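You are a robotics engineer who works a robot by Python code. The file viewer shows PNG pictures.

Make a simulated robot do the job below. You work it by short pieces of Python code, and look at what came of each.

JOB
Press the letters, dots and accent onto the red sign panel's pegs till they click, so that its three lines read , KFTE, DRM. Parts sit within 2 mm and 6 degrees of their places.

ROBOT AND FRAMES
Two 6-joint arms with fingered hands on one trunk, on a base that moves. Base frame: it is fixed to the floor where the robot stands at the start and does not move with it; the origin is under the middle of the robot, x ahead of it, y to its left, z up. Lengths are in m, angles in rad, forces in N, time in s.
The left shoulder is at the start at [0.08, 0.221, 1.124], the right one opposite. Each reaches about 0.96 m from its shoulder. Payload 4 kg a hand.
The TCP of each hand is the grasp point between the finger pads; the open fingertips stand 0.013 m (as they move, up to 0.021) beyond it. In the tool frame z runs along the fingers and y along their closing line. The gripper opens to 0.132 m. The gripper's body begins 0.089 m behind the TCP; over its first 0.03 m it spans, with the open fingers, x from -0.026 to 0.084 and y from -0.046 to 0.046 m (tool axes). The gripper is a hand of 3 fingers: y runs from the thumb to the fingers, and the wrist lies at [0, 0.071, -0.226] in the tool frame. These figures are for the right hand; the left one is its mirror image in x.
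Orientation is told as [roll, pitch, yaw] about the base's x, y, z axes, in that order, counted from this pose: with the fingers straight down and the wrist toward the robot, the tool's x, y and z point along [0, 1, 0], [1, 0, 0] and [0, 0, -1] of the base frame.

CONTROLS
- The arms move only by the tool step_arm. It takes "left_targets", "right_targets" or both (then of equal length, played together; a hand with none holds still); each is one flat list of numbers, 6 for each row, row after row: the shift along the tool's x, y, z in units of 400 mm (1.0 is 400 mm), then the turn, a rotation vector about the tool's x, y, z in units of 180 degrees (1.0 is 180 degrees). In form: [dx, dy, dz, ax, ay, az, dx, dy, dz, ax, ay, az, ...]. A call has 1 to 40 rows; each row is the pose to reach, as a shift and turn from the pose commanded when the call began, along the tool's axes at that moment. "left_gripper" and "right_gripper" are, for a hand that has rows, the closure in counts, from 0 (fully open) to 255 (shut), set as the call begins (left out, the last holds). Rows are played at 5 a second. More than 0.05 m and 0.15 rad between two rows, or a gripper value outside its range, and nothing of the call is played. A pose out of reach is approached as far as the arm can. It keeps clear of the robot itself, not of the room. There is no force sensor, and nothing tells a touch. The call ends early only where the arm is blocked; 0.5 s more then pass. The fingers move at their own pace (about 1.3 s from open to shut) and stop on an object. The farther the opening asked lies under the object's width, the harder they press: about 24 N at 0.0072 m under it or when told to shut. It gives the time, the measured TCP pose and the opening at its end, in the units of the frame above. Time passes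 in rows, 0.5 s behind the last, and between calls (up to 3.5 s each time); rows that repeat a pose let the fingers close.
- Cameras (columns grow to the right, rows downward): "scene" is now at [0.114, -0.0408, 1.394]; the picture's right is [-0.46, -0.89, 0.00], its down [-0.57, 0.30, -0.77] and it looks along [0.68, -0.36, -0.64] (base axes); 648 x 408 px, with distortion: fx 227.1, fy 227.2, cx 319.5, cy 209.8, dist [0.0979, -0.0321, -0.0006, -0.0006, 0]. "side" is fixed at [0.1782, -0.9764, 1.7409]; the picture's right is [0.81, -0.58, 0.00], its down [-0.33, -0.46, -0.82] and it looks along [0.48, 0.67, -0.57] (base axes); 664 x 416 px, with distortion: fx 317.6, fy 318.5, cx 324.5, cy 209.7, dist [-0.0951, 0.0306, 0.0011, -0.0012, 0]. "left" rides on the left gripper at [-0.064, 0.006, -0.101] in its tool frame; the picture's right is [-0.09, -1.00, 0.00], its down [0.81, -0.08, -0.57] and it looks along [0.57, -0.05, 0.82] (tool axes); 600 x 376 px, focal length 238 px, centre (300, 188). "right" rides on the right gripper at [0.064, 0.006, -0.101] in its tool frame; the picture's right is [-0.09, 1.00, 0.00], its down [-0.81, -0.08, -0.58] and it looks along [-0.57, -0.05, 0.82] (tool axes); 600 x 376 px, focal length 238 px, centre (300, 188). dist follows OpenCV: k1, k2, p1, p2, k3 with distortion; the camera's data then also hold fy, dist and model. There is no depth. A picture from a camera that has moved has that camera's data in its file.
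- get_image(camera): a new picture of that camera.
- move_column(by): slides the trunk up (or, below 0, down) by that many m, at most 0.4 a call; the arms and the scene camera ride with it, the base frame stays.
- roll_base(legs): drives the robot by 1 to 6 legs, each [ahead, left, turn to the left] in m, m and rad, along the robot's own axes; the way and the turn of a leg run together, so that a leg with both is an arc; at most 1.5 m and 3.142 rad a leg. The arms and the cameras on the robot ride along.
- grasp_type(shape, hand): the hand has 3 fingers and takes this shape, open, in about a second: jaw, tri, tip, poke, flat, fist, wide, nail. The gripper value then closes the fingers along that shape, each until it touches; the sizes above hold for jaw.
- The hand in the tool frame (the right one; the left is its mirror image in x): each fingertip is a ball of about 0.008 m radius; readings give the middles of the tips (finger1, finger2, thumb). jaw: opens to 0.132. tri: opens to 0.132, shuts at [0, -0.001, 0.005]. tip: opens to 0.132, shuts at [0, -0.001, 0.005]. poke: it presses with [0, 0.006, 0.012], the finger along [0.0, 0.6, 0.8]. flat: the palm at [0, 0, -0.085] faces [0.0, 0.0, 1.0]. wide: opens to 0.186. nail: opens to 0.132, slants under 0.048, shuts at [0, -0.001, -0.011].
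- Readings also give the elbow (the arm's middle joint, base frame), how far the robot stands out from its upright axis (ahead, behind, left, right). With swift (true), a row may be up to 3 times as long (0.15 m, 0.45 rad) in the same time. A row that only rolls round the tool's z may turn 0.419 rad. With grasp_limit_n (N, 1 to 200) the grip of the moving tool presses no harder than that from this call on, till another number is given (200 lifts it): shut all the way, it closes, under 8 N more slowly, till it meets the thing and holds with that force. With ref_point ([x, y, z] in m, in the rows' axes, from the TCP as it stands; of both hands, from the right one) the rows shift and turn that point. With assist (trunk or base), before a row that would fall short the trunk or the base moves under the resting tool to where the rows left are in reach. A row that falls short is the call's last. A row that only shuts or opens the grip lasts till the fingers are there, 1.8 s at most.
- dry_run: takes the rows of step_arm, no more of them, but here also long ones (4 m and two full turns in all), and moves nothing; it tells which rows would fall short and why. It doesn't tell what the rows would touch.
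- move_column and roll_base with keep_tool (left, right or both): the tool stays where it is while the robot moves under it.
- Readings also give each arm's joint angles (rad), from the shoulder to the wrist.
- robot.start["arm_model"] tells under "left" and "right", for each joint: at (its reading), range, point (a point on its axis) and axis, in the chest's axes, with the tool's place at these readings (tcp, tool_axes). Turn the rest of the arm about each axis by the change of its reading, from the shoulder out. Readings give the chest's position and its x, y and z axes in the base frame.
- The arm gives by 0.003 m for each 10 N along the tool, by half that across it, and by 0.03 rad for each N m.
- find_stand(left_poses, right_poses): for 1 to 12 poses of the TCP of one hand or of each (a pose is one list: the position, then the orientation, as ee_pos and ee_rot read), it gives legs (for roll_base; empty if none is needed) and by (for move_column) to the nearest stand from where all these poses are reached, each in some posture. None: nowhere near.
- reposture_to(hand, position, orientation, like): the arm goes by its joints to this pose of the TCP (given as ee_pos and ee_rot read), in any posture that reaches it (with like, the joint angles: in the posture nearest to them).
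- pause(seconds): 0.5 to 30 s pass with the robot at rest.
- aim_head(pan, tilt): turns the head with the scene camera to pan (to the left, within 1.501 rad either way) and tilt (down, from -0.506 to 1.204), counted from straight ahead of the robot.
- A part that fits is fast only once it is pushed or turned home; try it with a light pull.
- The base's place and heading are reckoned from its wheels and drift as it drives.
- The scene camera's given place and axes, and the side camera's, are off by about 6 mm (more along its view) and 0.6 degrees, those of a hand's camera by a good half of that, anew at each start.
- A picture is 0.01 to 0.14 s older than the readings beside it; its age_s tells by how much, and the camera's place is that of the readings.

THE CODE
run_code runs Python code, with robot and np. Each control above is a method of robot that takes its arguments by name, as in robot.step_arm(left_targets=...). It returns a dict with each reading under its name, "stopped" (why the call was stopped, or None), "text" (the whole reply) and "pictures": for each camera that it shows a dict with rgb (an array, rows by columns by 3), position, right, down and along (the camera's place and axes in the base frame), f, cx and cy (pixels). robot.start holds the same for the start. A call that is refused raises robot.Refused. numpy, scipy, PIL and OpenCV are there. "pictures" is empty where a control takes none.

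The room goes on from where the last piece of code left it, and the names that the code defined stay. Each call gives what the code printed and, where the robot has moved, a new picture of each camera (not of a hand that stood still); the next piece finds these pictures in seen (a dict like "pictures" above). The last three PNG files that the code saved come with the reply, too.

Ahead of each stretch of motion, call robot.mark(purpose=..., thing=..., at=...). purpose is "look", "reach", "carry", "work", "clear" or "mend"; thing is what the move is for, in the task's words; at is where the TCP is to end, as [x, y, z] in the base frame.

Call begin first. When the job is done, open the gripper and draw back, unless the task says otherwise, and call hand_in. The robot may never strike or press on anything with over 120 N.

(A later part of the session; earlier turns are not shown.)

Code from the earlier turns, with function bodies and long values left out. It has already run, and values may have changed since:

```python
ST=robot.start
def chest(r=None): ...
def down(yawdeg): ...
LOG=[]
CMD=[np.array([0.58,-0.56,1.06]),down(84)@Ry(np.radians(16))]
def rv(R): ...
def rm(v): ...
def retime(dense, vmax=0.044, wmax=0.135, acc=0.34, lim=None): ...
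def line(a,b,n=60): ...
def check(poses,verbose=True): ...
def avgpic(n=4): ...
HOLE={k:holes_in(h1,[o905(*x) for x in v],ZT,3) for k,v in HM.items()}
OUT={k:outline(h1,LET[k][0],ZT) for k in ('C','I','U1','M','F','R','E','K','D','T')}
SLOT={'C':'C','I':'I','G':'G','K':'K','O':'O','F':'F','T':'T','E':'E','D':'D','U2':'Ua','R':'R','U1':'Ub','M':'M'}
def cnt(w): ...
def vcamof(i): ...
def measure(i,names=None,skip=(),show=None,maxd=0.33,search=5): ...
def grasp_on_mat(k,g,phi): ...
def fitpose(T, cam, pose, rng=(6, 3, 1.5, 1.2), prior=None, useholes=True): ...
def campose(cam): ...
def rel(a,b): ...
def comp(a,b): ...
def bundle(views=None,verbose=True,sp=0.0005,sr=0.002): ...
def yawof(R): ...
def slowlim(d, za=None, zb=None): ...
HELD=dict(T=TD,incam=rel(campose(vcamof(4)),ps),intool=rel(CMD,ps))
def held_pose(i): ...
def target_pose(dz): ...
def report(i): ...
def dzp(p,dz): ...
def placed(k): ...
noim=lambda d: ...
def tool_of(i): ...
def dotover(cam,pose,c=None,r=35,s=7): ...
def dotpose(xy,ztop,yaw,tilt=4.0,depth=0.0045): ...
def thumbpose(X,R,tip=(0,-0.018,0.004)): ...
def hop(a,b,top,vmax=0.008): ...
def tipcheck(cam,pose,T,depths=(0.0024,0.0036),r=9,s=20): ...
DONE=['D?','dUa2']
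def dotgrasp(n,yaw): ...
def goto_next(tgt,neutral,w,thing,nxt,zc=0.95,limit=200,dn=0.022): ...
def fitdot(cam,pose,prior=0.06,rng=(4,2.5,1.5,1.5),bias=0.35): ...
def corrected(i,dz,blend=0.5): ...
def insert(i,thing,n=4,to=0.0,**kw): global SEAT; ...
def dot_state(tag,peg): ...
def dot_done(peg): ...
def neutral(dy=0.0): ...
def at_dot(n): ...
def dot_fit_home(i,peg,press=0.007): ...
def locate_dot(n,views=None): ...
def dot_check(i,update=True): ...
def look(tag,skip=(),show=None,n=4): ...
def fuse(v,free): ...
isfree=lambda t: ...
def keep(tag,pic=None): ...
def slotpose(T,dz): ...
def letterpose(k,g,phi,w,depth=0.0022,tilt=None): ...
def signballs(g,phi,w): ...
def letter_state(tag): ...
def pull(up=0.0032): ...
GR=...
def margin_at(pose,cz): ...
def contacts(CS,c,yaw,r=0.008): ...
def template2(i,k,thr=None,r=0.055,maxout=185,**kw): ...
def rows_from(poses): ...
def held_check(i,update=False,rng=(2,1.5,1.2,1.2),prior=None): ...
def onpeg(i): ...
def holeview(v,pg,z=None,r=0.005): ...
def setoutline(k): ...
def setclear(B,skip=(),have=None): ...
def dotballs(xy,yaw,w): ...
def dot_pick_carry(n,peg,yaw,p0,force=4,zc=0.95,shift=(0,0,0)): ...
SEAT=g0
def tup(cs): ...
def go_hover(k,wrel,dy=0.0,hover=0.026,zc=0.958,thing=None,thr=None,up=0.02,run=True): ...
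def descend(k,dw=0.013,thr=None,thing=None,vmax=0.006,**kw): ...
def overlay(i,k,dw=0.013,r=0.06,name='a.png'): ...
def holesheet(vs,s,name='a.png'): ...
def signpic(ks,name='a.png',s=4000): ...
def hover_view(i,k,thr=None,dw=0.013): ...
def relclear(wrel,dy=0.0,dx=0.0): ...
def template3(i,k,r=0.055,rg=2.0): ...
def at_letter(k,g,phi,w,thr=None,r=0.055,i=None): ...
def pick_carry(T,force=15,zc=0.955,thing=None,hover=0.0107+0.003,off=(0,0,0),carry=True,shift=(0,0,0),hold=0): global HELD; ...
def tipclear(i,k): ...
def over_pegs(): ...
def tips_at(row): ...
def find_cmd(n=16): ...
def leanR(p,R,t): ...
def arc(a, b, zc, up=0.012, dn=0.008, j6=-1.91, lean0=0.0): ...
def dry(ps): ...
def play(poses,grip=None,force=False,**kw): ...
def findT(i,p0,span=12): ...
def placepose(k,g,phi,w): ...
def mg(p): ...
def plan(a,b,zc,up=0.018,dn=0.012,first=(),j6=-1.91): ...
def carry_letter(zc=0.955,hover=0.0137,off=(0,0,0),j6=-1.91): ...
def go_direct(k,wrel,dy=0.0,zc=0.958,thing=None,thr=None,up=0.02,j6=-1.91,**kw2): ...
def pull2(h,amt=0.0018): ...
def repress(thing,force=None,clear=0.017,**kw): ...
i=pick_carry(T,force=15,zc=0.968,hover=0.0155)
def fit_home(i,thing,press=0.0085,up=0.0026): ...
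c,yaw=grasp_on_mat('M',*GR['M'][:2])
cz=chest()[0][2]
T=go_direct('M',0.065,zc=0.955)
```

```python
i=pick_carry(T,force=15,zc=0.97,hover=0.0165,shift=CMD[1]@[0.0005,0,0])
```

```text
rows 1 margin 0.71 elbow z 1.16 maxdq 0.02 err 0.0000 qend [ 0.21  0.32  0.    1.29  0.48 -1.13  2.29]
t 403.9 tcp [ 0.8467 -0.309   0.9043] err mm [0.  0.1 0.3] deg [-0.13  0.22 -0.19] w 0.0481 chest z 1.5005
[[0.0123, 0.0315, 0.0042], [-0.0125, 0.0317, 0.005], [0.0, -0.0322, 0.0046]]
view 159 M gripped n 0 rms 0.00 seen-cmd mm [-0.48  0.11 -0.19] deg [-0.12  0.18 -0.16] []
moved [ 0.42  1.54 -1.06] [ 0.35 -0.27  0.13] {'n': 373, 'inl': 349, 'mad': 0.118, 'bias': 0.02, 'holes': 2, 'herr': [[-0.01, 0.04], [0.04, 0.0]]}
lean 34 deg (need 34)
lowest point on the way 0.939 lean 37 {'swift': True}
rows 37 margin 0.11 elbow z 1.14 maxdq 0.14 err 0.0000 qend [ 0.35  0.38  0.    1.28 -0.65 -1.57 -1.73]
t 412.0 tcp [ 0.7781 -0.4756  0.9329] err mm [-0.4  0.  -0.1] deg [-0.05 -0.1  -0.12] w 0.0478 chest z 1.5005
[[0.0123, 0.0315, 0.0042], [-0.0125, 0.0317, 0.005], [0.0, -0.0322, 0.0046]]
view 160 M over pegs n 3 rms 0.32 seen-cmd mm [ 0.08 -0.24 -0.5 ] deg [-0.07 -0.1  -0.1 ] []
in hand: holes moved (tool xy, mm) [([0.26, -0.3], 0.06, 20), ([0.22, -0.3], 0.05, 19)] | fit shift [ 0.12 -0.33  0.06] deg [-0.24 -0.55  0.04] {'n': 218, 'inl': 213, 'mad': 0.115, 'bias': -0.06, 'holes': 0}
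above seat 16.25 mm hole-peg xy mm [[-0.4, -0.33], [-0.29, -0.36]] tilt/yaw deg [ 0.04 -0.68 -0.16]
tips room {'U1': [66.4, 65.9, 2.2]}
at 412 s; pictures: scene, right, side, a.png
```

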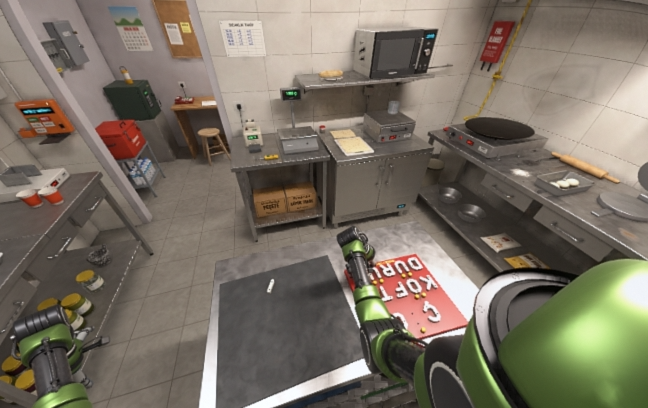

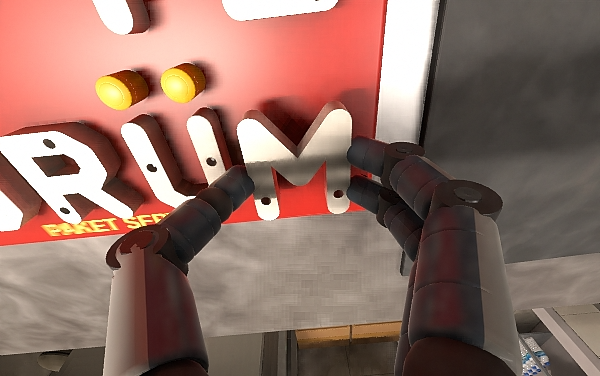

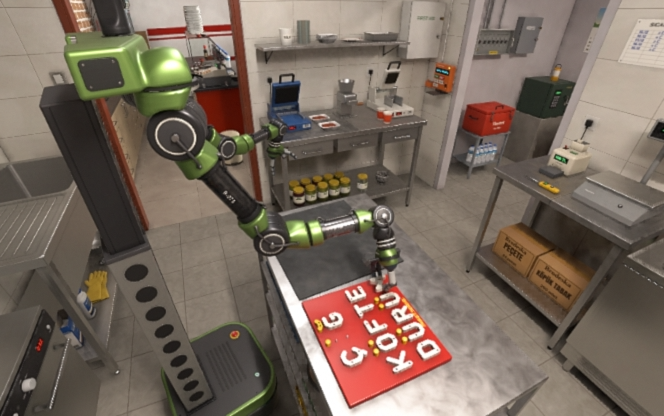

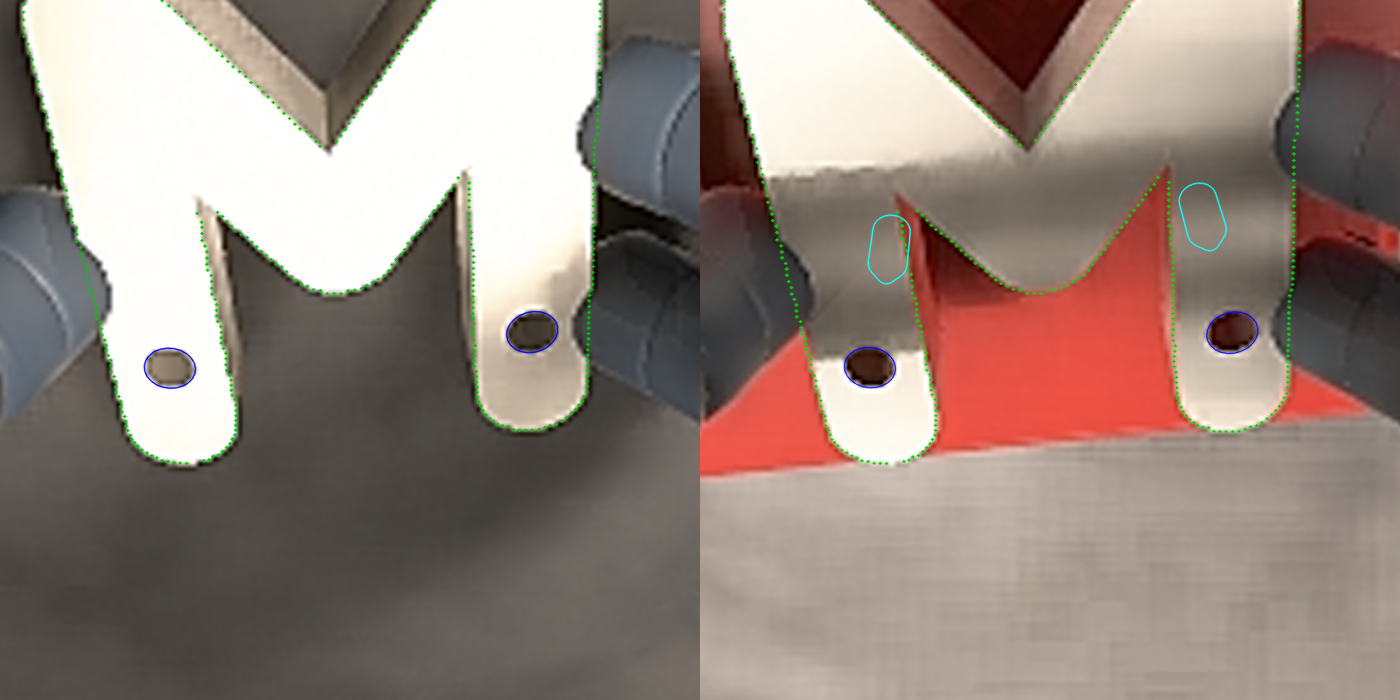

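```python
j=fit_home(i,'letter M');print(ST['right_fingertips']);tipclear(j,'M')
```

```text
rows 5 margin 0.44 elbow z 1.17 maxdq 0.04 err 0.0000 qend [ 0.35  0.39  0.    1.22 -0.66 -1.54 -1.71]
t 413.4 tcp [ 0.7793 -0.4751  0.9182] err mm [0.4 0.2 1.1] deg [-0.22  0.09 -0.02] w 0.0477 chest z 1.5006
lag 1.1 mm
rows 2 margin 0.48 elbow z 1.17 maxdq 0.03 err 0.0000 qend [ 0.35  0.4   0.    1.19 -0.66 -1.52 -1.69]
t 414.2 tcp [ 0.7789 -0.4745  0.9156] err mm [0.  0.8 7.3] deg [-1.13 -0.06 -0.09] w 0.0475 chest z 1.5012
view 161 M pressed n 3 rms 0.24 seen-cmd mm [0.3  0.22 8.46] deg [-1.19 -0.07 -0.07] []
in hand: holes moved (tool xy, mm) [([-0.0, -0.35], 0.06, 19), ([-0.18, -0.24], 0.07, 20)] | fit shift [ 0.06 -0.22 -0.2 ] deg [-0.49  0.19  0.03] {'n': 223, 'inl': 216, 'mad': 0.116, 'bias': 0.01, 'holes': 0}
above seat 0.61 mm hole-peg xy mm [[-0.07, 0.06], [-0.07, 0.06]] tilt/yaw deg [-0.6  0.1 -0. ]
   hand -0.04 hole tops [np.float64(0.82), np.float64(0.4)]
   hole heights from pegs (h, side) [(0.74, 0.09), (0.27, 0.08)]
[[0.0123, 0.031, 0.0049], [-0.0123, 0.0315, 0.0047], [0.0001, -0.0324, 0.0029]]
rows 3 margin 0.47 elbow z 1.17 maxdq 0.03 err 0.0000 qend [ 0.35  0.4   0.    1.2  -0.66 -1.53 -1.71]
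t 415.3 tcp [ 0.7784 -0.4751  0.919 ] err mm [-0.5  0.2 -0.3] deg [-0.18  0.02 -0.08] w 0.0477 chest z 1.5008
view 162 M pulled n 3 rms 0.75 seen-cmd mm [0.51 0.68 0.34] deg [-0.18  0.03 -0.08] []
in hand: holes moved (tool xy, mm) [([-0.07, -0.07], 0.05, 18), ([0.24, -0.07], 0.07, 19)] | fit shift [-0.11 -0.06  0.24] deg [ 0.18 -0.36 -0.1 ] {'n': 223, 'inl': 221, 'mad': 0.122, 'bias': -0.03, 'holes': 0}
above seat 3.23 mm hole-peg xy mm [[0.31, 0.64], [0.26, 0.65]] tilt/yaw deg [ 0.16 -0.11  0.07]
   hand 2.90 hole tops [np.float64(3.17), np.float64(3.29)]
   hole heights from pegs (h, side) [(3.19, 0.67), (3.48, 0.62)]
[[0.0123, 0.031, 0.0049], [-0.0123, 0.0315, 0.0047], [0.0008, -0.0331, 0.0042]]
tips room {'U1': [67.3, 67.1, 2.6]}
at 415 s; pictures: scene, right, side, a.png
```

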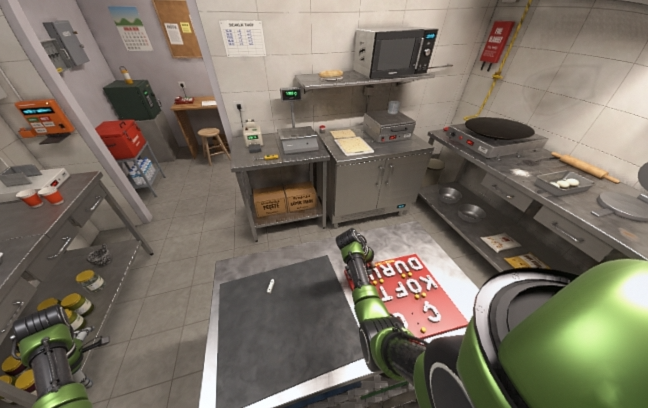

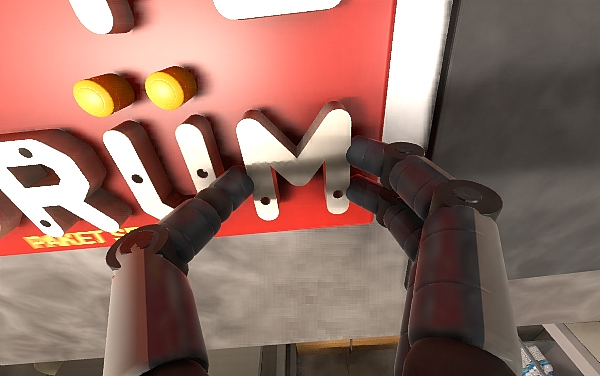

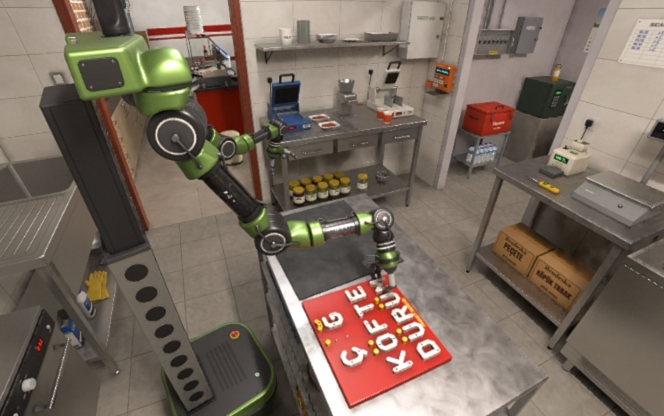

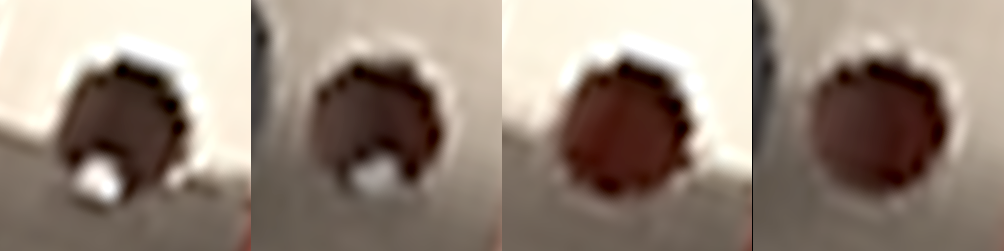

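```python
robot.mark(purpose='mend',thing='letter M',at=dzp(SEAT,0.018)[0].tolist())
play(retime(line(CMD,dzp(SEAT,0.018)),vmax=0.006,acc=0.8))
i=over_pegs()
insert(i,'letter M',to=0.0003)
play([dzp(SEAT,-0.0045),dzp(SEAT,-0.009)]);j=letter_state('pressed');onpeg(j);print(ST['right_fingertips'])
h=(held_pose(j)[0][2]-target_pose(0)[0][2]);hz=(tool_of(j)[0]-SEAT[0])[2];print(h,hz)
play([dzp(SEAT,hz-0.002),dzp(SEAT,hz+0.0003),dzp(SEAT,hz+0.0017)]);j2=letter_state('pulled');onpeg(j2);holesheet((j,j2),'M')
```

```text
rows 4 margin 0.43 elbow z 1.17 maxdq 0.02 err 0.0000 qend [ 0.35  0.39  0.    1.27 -0.66 -1.58 -1.74]
t 416.5 tcp [ 0.7787 -0.4758  0.9348] err mm [-0.2 -0.5  0. ] deg [-0.06 -0.01  0.04] w 0.0477 chest z 1.5009
view 163 M over pegs n 2 rms 0.35 seen-cmd mm [ 0.16  0.17 -0.03] deg [ 0.02 -0.02  0.03] []
in hand: holes moved (tool xy, mm) [([0.01, -0.13], 0.08, 18), ([0.11, -0.0], 0.06, 20)] | fit shift [ 0.02 -0.04  0.01] deg [-0.03  0.1   0.03] {'n': 221, 'inl': 217, 'mad': 0.131, 'bias': -0.03, 'holes': 0}
above seat 18.29 mm hole-peg xy mm [[-0.04, 0.19], [-0.15, 0.21]] tilt/yaw deg [ 0.4  -0.08  0.16]
tips room {'U1': [66.7, 66.6, 2.0]}
rows 5 margin 0.44 elbow z 1.17 maxdq 0.04 err 0.0000 qend [ 0.35  0.39  0.    1.21 -0.66 -1.54 -1.7 ]
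t 417.8 tcp [ 0.7782 -0.4749  0.9182] err mm [-0.7  0.3  1.3] deg [ 0.17 -0.05  0.25] w 0.0477 chest z 1.501
rows 2 margin 0.48 elbow z 1.17 maxdq 0.04 err 0.0000 qend [ 0.35  0.4   0.    1.18 -0.67 -1.52 -1.68]
t 418.8 tcp [ 0.7807 -0.4749  0.9171] err mm [1.8 0.3 9.5] deg [-0.59 -0.05  0.19] w 0.0477 chest z 1.5012
view 164 M pressed n 4 rms 1.05 seen-cmd mm [0.52 0.59 9.19] deg [-0.67 -0.02  0.13] []
in hand: holes moved (tool xy, mm) [([-0.11, -0.27], 0.06, 18), ([-0.32, -0.0], 0.07, 20)] | fit shift [ 0.24 -0.1  -0.74] deg [-0.47  0.05  0.08] {'n': 224, 'inl': 213, 'mad': 0.118, 'bias': -0.09, 'holes': 0}
above seat 1.13 mm hole-peg xy mm [[-0.02, 0.49], [-0.03, 0.49]] tilt/yaw deg [-0.23 -0.05  0.02]
   hand 0.19 hole tops [np.float64(1.2), np.float64(1.05)]
   hole heights from pegs (h, side) [(0.73, 0.45), (0.77, 0.51)]
[[0.0123, 0.031, 0.0049], [-0.0123, 0.0315, 0.0047], [0.0001, -0.0328, 0.0029]]
0.0011279272252512351 0.00019218160084788494
rows 3 margin 0.47 elbow z 1.17 maxdq 0.03 err 0.0000 qend [ 0.35  0.4   0.    1.2  -0.66 -1.54 -1.7 ]
t 419.8 tcp [ 0.7787 -0.4737  0.9171] err mm [-0.2  1.5 -1.4] deg [ 0.35 -0.03  0.25] w 0.0477 chest z 1.5011
view 165 M pulled n 3 rms 0.53 seen-cmd mm [ 0.37  0.55 -0.85] deg [0.19 0.04 0.22] []
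in hand: holes moved (tool xy, mm) [([0.03, 0.25], 0.06, 18), ([0.64, 0.06], 0.05, 20)] | fit shift [-0.14  0.24  0.63] deg [ 0.68 -0.14  0.01] {'n': 221, 'inl': 215, 'mad': 0.126, 'bias': -0.0, 'holes': 0}
above seat 1.31 mm hole-peg xy mm [[0.03, 0.7], [-0.04, 0.72]] tilt/yaw deg [-0.07  0.03  0.1 ]
   hand 1.04 hole tops [np.float64(1.34), np.float64(1.29)]
   hole heights from pegs (h, side) [(1.1, 0.64), (1.03, 0.65)]
at 420 s; pictures: scene, side, a.png
```

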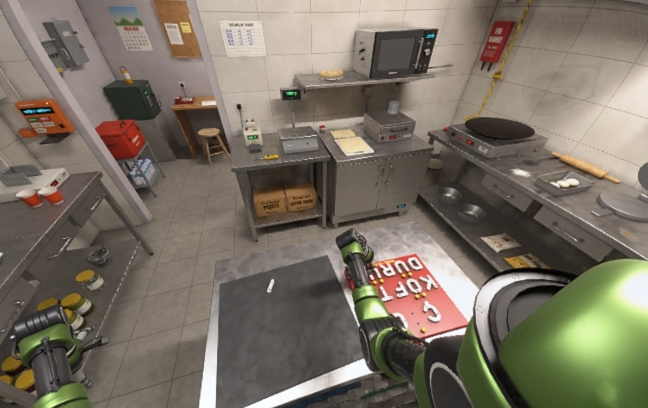

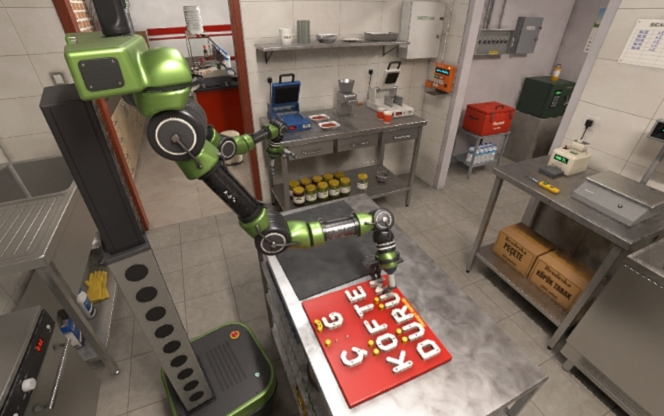

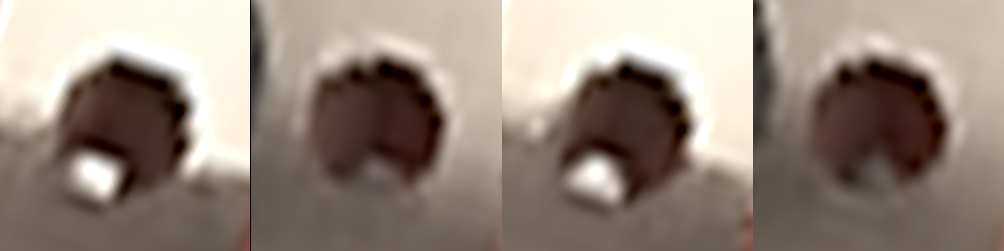

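```python
placed('M');DONE.append('M')
GR['I']=((6.9,101.3),-90.3,0.0125)
relclear(0.0535,0.0016)
def go_hover(k,wrel,dy=0.0,hover=0.026,zc=0.958,thing=None,thr=None,up=0.02,hold=1):
    g=letterpose(k,*GR[k]);nt=neutral(dy);ps,kw=plan(nt,dzp(g,hover),zc,up=up,dn=0.004,first=[nt]*hold)
    lean=max(np.degrees(np.arccos(-R[2,2])) for p,R in ps);print('lean',lean,kw,[round(p[0][2],4) for p in ps[:7]])
    if not check(ps) or lean>55: raise RuntimeError('path')
    robot.mark(purpose='reach',thing=thing or 'letter '+k[0],at=g[0].tolist())
    play(ps,grip=cnt(wrel),grasp_limit_n=200,**kw)
    i=look('over '+k);return hover_view(i,k,thr)
go_hover('I',0.0535,dy=0.0016,hover=0.026,zc=0.965,hold=2);
```

```text
release room {'U1': [72.0, 71.2, 1.4], 'M': [1.9, 1.9, -1.0]}
lean 32 deg (need 32)
lean 35.33930659100388 {} [np.float64(0.9177), np.float64(0.9177), np.float64(0.9218), np.float64(0.9317), np.float64(0.949), np.float64(0.9585), np.float64(0.9626)]
rows 36 margin 0.11 elbow z 1.15 maxdq 0.15 err 0.0000 qend [-0.12  0.62  0.    0.9   0.49 -1.11  2.2 ]
rows 36 margin 0.11 elbow z 1.15 maxdq 0.15 err 0.0000 qend [-0.12  0.62  0.    0.9   0.49 -1.11  2.2 ]
t 428.0 tcp [ 0.9216 -0.1251  0.9299] err mm [-0.   0.9 -0. ] deg [ 0.02 -0.08  0.14] w 0.0534 chest z 1.5007
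view 166 over I n 2 rms 0.13 seen-cmd mm [0.32 0.78 0.08] deg [ 0.   -0.12  0.17] []
contacts [(7.1, 5.0), (7.2, 2.0), (-6.9, -3.0)] {'I': 5.5}
at 428 s; pictures: scene, right, side, a.png
```

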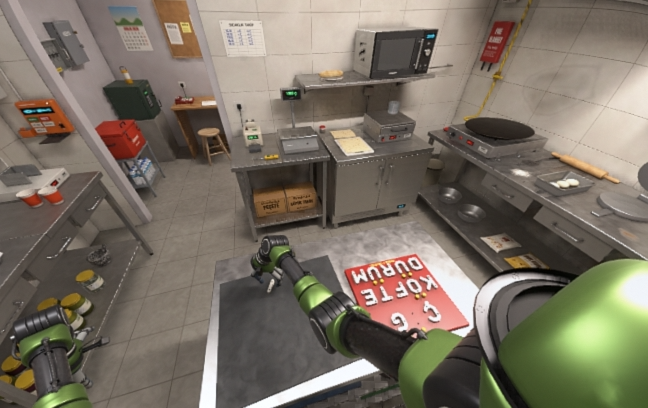

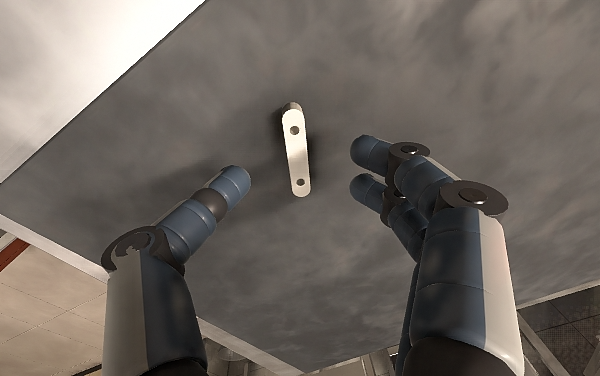

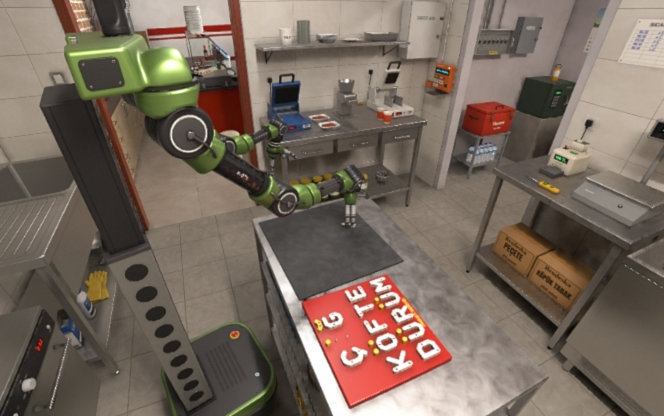

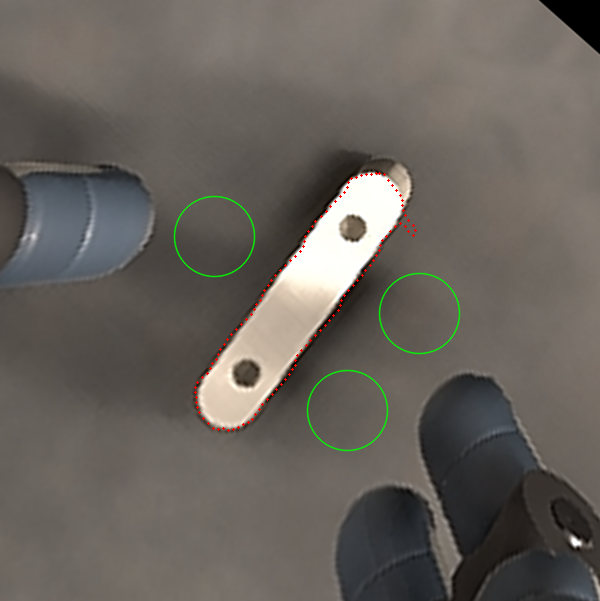

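```python
c=HOLE['I'].mean(0);u=(HOLE['I'][0]-HOLE['I'][1]);u/=np.linalg.norm(u);v=np.array([-u[1],u[0]]);r_,L_=0.0062,0.0241
a=np.linspace(-np.pi/2,np.pi/2,60);s=np.linspace(1,-1,200)[1:-1]
OUT['I']=[np.vstack([c+u*L_+r_*(np.cos(a)[:,None]*u+np.sin(a)[:,None]*v),c+s[:,None]*u*L_+r_*v,c-u*L_-r_*(np.cos(a)[:,None]*u+np.sin(a)[:,None]*v),c-s[:,None]*u*L_-r_*v])]
T=descend('I',dw=0.012,depth=0.0016)
```

```text
rows 7 margin 0.74 elbow z 1.22 maxdq 0.03 err 0.0000 qend [-0.11  0.65  0.    0.77  0.52 -1.03  2.14]
t 429.7 tcp [ 0.9235 -0.1255  0.9049] err mm [1.9 0.5 0.4] deg [ 0.05 -0.04  0.14] w 0.0241 chest z 1.5007
view 167 at_I n 2 rms 0.35 seen-cmd mm [0.3  0.07 0.35] deg [ 0.02 -0.02  0.22] []
grasp centre in tool [-1.6  0.2] yaw err -0.2 edge pts 168
contacts [(6.4, -3.0), (6.4, -3.0), (-6.1, 0.0)]
at 430 s; pictures: scene, right, side, a.png
```

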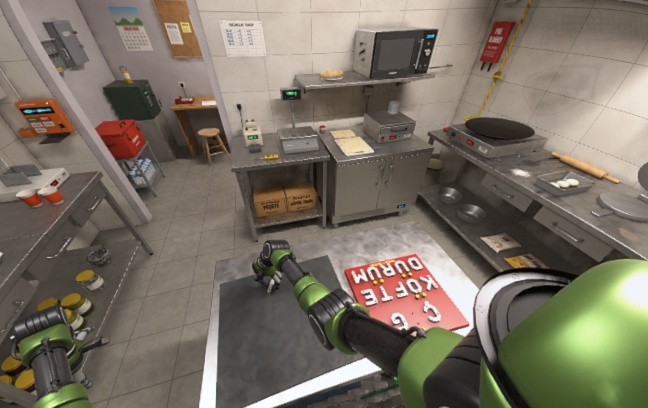

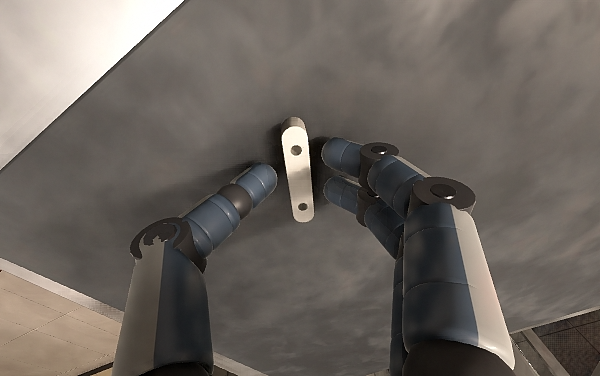

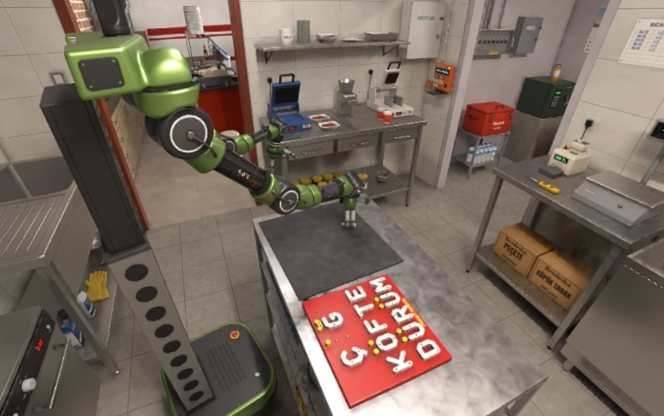

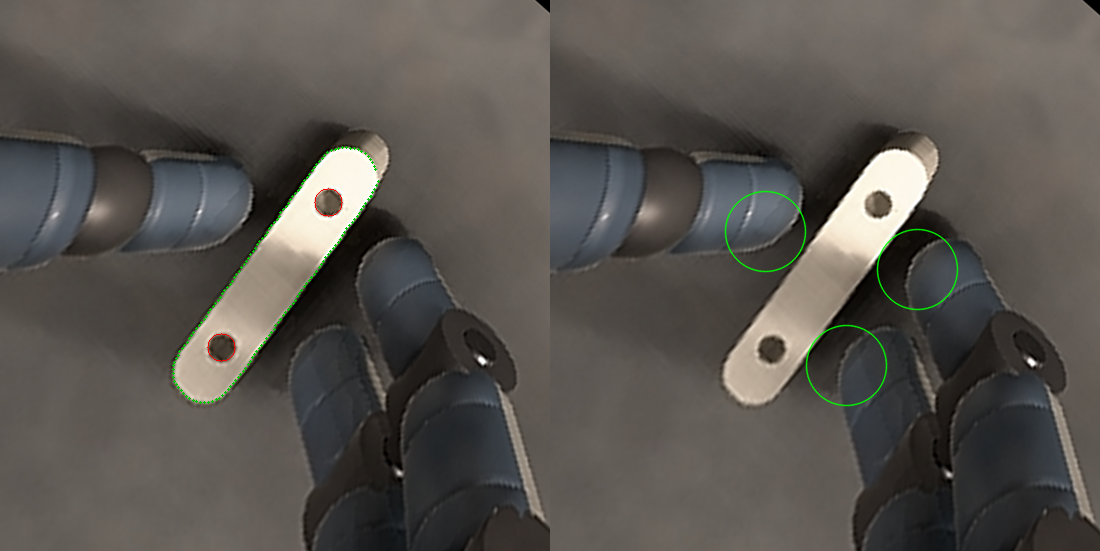

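```python
pick_carry(T,force=12,carry=False)
i=len(LOG)-1;ps_,info=fitpose(T,vcamof(i),(T['org']+CMD[1]@[0,0.0012,-0.0004],rm(CMD[1]@[0.015,0,0])),prior=(0.0006,0.012))
print(np.round(CMD[1].T@(ps_[0]-T['org'])*1e3,2),np.round(np.degrees(CMD[1].T@rv(ps_[1])),2),info)
HELD['incam']=rel(campose(vcamof(i)),ps_);HELD['intool']=rel(tool_of(i),ps_)
```

```text
rows 1 margin 0.74 elbow z 1.22 maxdq 0.03 err 0.0000 qend [-0.11  0.65  0.    0.77  0.52 -1.03  2.14]
t 431.1 tcp [ 0.9234 -0.1254  0.9047] err mm [1.8 0.6 0.2] deg [ 0.02 -0.08  0.15] w 0.0092 chest z 1.5007
[[0.0118, 0.0125, 0.005], [-0.0115, 0.0125, 0.0055], [0.0002, -0.0118, 0.0033]]
view 168 I gripped n 0 rms 0.00 seen-cmd mm [ 0.75  0.27 -0.02] deg [-0.   -0.11  0.17] []
moved [ 0.27  0.7  -0.78] [ 1.26 -0.48  2.24] {'n': 110, 'inl': 104, 'mad': 0.146, 'bias': 0.04, 'holes': 2, 'herr': [[-0.07, 0.02], [-0.02, -0.01]]}
[ 0.25  0.69 -0.75] [ 1.02 -0.5   2.25] {'n': 110, 'inl': 104, 'mad': 0.138, 'bias': 0.04, 'holes': 2, 'herr': [[-0.07, 0.02], [-0.03, -0.01]]}
at 431 s; pictures: scene, right, side, a.png
```

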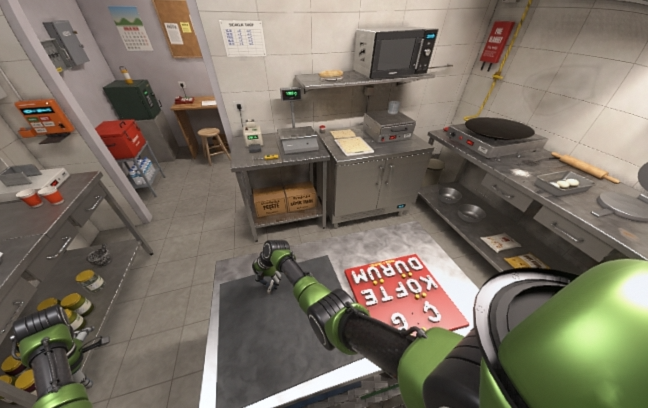

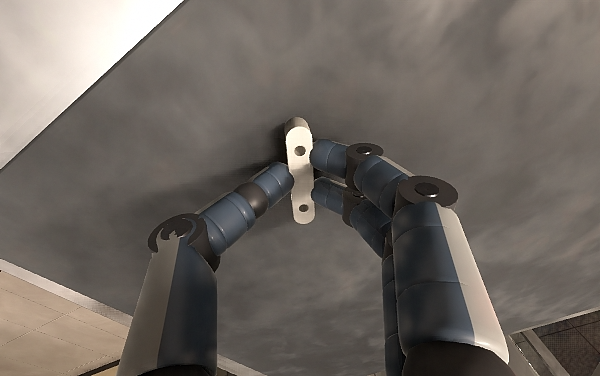

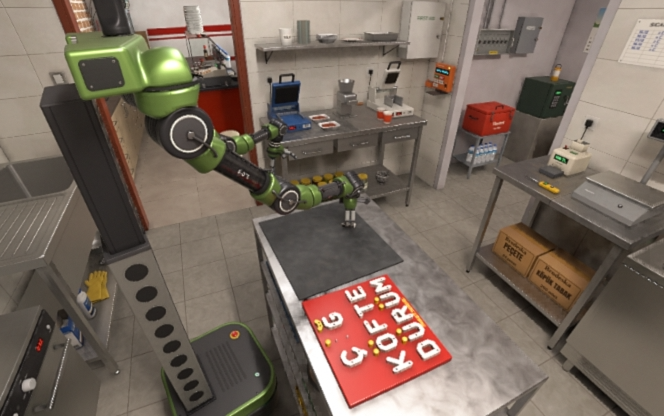

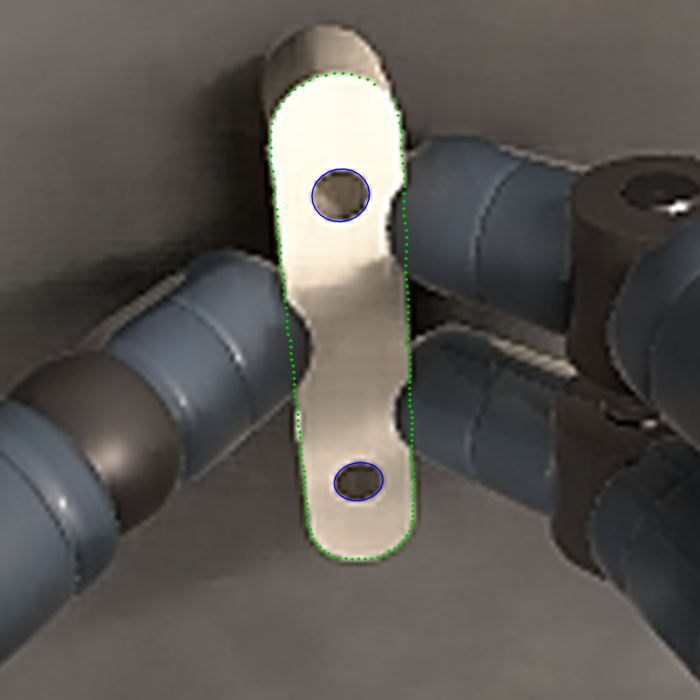

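```python
i=carry_letter(zc=0.968,hover=0.0165)
```

```text
lean 34 deg (need 33)
lowest point on the way 0.943 lean 38 {'swift': True}
rows 35 margin 0.11 elbow z 1.12 maxdq 0.20 err 0.0000 qend [ 0.84 -0.03  0.    1.83 -0.47 -1.42 -2.25]
t 439.1 tcp [ 0.5386 -0.5577  0.9345] err mm [-0.5 -0.8  0.6] deg [-0.25  0.17 -0.14] w 0.0089 chest z 1.5014
[[0.0118, 0.0125, 0.005], [-0.0115, 0.0125, 0.0055], [0.0001, -0.012, 0.0042]]
view 169 I over pegs n 7 rms 0.72 seen-cmd mm [-0.28 -0.8   0.6 ] deg [-0.28  0.09 -0.09] []
in hand: holes moved (tool xy, mm) [([0.1, -0.3], 0.06, 26), ([0.23, -0.18], 0.06, 32)] | fit shift [-0.49 -0.39  1.07] deg [-0.3  -0.85 -0.37] {'n': 73, 'inl': 71, 'mad': 0.117, 'bias': 0.04, 'holes': 1}
above seat 16.27 mm hole-peg xy mm [[-0.1, -1.05], [-0.08, -0.93]] tilt/yaw deg [-0.15 -0.82  0.2 ]
tips room {}
at 439 s; pictures: scene, right, side, a.png
```

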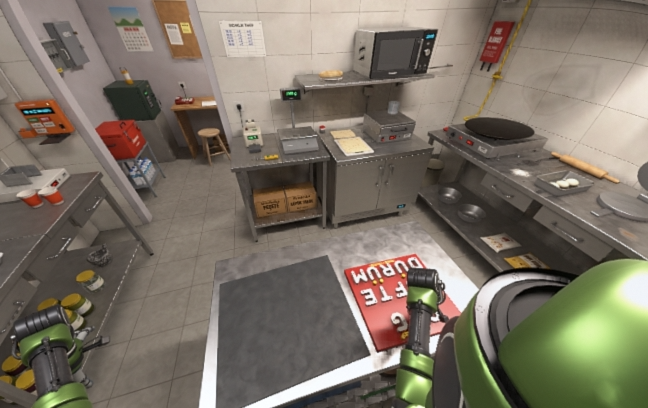

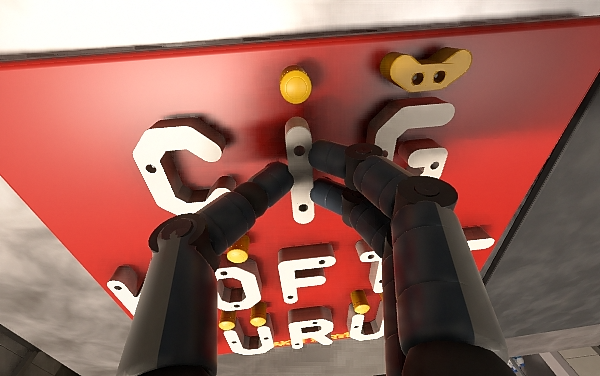

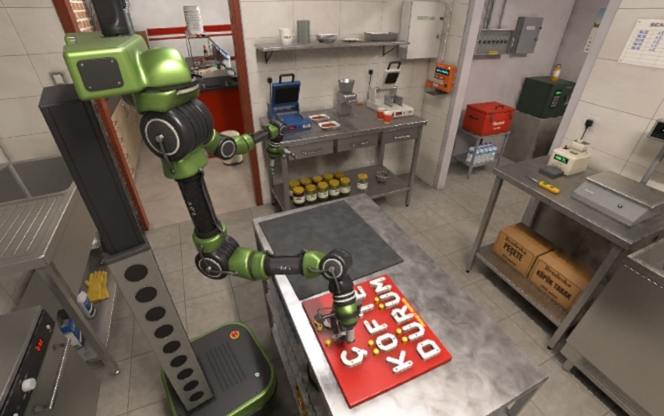

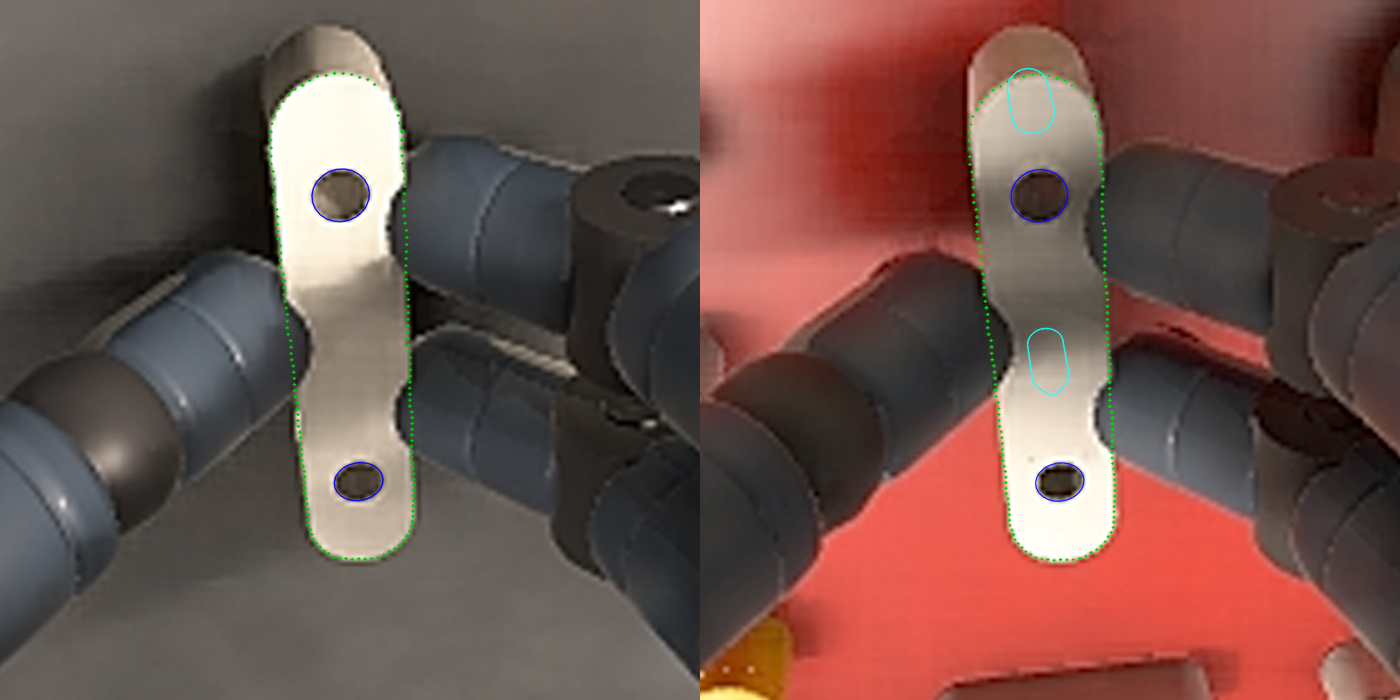

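```python
pa=comp(campose(vcamof(i)),rel(campose(vcamof(168)),ps_));pb=held_pose(i)
HELD['incam']=rel(campose(vcamof(i)),((pa[0]+pb[0])/2+CMD[1]@[0,-0.0001,0],rm(0.6*rv(pb[1]@pa[1].T))@pa[1]));report(i)
j=fit_home(i,'letter I',up=0.0024);print(ST['right_fingertips'])
```

```text
above seat 16.81 mm hole-peg xy mm [[-0.41, -0.94], [-0.4, -0.89]] tilt/yaw deg [-0.2  -0.46  0.09]
rows 5 margin 0.59 elbow z 1.13 maxdq 0.02 err 0.0000 qend [ 0.83 -0.04  0.    1.79 -0.49 -1.39 -2.22]
t 440.5 tcp [ 0.5387 -0.5567  0.9193] err mm [-0.6 -0.4  1.4] deg [-0.18  0.19 -0.05] w 0.0089 chest z 1.5015
lag 1.4 mm
rows 2 margin 0.63 elbow z 1.13 maxdq 0.02 err 0.0000 qend [ 0.83 -0.04  0.    1.76 -0.49 -1.37 -2.21]
t 441.2 tcp [ 0.5395 -0.5569  0.9158] err mm [ 0.2 -0.6  6.7] deg [-0.52 -0.04  0.04] w 0.0092 chest z 1.5019
view 170 I pressed n 4 rms 0.48 seen-cmd mm [ 0.13 -0.75  7.87] deg [-0.53 -0.03 -0.07] []
in hand: holes moved (tool xy, mm) [([-0.48, 0.18], 0.08, 32), ([-0.89, 0.17], 0.25, 32)] | fit shift [-0.37  0.25 -0.34] deg [ 0.07 -0.48  0.06] {'n': 82, 'inl': 79, 'mad': 0.109, 'bias': 0.18, 'holes': 1}
above seat -0.41 mm hole-peg xy mm [[0.63, -0.19], [0.61, -0.25]] tilt/yaw deg [-0.41 -0.58 -0.1 ]
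   hand -0.63 hole tops [np.float64(-0.62), np.float64(-0.2)]
   hole heights from pegs (h, side) [(0.43, -0.12), (0.51, -0.1)]
[[0.0118, 0.0125, 0.005], [-0.0115, 0.0125, 0.0055], [0.0001, -0.0123, 0.0039]]
rows 3 margin 0.61 elbow z 1.13 maxdq 0.01 err 0.0000 qend [ 0.84 -0.03  0.    1.78 -0.48 -1.39 -2.22]
t 441.9 tcp [ 0.5408 -0.5571  0.918 ] err mm [ 1.5 -0.8 -1.4] deg [-0.24  0.2  -0.17] w 0.0084 chest z 1.5003
view 171 I pulled n 4 rms 0.39 seen-cmd mm [ 0.16 -0.36 -1.53] deg [-0.28  0.22 -0.11] []
in hand: holes moved (tool xy, mm) [([0.38, -0.35], 0.11, 28), ([0.4, -0.38], 0.12, 32)] | fit shift [ 0.3  -0.41  0.11] deg [-0.03 -0.06 -0.07] {'n': 75, 'inl': 74, 'mad': 0.11, 'bias': 0.03, 'holes': 1}
above seat 0.30 mm hole-peg xy mm [[0.21, -0.08], [0.2, -0.12]] tilt/yaw deg [-0.15 -0.39 -0.07]
   hand 0.24 hole tops [np.float64(0.17), np.float64(0.43)]
   hole heights from pegs (h, side) [(0.46, 0.04), (0.56, -0.06)]
[[0.0118, 0.0117, 0.005], [-0.0115, 0.0125, 0.0055], [0.0004, -0.0118, 0.0031]]
at 442 s; pictures: scene, right, side, a.png
```

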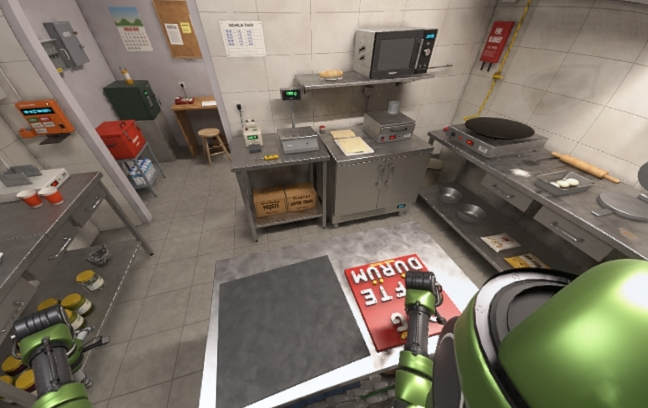

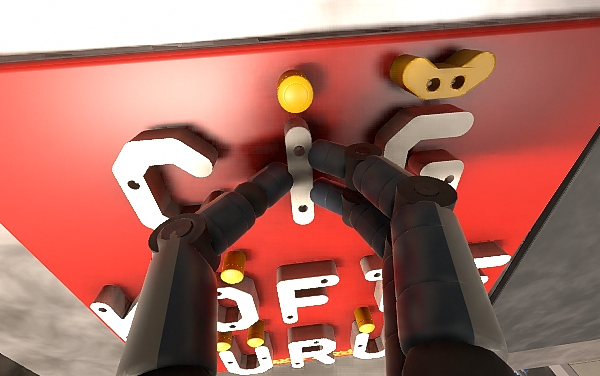

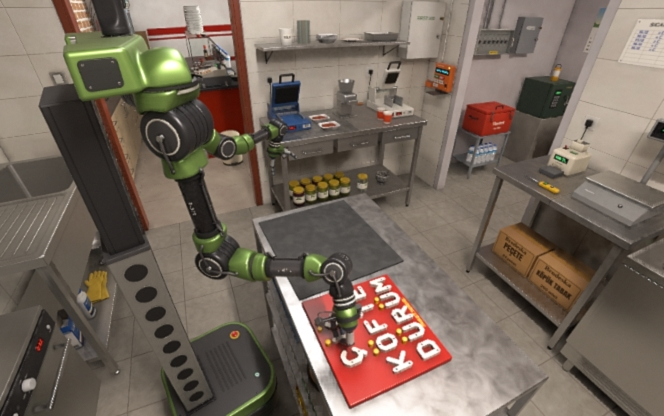

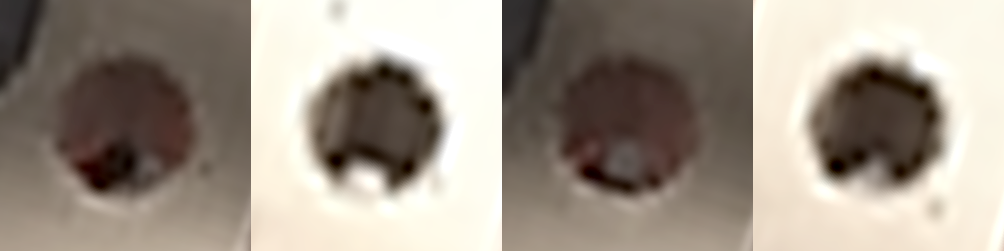

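```python
placed('I');DONE.append('I');print(len(DONE),DONE)
relclear(0.03);nt=neutral()
fin=(np.array([0.685,-0.545,1.015]),down(78))
robot.mark(purpose='clear',thing='letter I',at=fin[0].tolist())
up=dzp(nt,0.028);d=line(nt,up)
play([nt]+retime(d,lim=slowlim(d,za=1),acc=0.6),grip=cnt(0.03),grasp_limit_n=200)
a=(CMD[0].copy(),CMD[1].copy());t=np.linspace(0,1,60);c=np.r_[a[0][:2],fin[0][2]];w=rv(a[1].T@fin[1])
d=[((1-s)**2*a[0]+2*s*(1-s)*c+s*s*fin[0],a[1]@rm(w*s)) for s in t]
play(retime(d),grip=0)
keep('over sign',avgpic(8));i=len(LOG)-1;measure(i,show='b.png');bundle(verbose=True)
```

```text
21 ['D', 'dUa2', 'dUa1', 'dUb2', 'dUb1', 'dO2', 'dI', 'U2', 'C', 'acc', 'dO1', 'U1', 'R', 'K', 'G', 'E', 'T', 'O', 'F', 'M', 'I']
release room {'G': [12.6, 11.8, 58.4], 'I': [8.2, 9.1, 9.2]}
rows 4 margin 0.54 elbow z 1.12 maxdq 0.03 err 0.0000 qend [ 0.83 -0.02  0.    1.86 -0.48 -1.47 -2.26]
t 443.3 tcp [ 0.5381 -0.5559  0.9449] err mm [-1.2  0.4 -0.9] deg [-0.24  0.2  -0.05] w 0.0309 chest z 1.5005
rows 7 margin 0.34 elbow z 1.12 maxdq 0.08 err 0.0000 qend [ 0.54  0.26  0.    1.7  -0.66 -1.66 -2.07]
t 445.2 tcp [ 0.6836 -0.5458  1.0145] err mm [-1.4 -0.8 -0.5] deg [-0.02  0.18  0.21] w 0.1306 chest z 1.5005
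mount [ 0.67 -2.4  -3.19] [-0.37 -0.1  -0.04] ZT 0.9018 ZP 0.9021 ZS 0.9159 tilt [ 0.0003 -0.0005]
 view 172 over sign n 15 rms 0.75 d mm [0.11 0.03 0.67] deg [-0.04  0.01  0.01] []
at 445 s; pictures: scene, right, side, b.png
```

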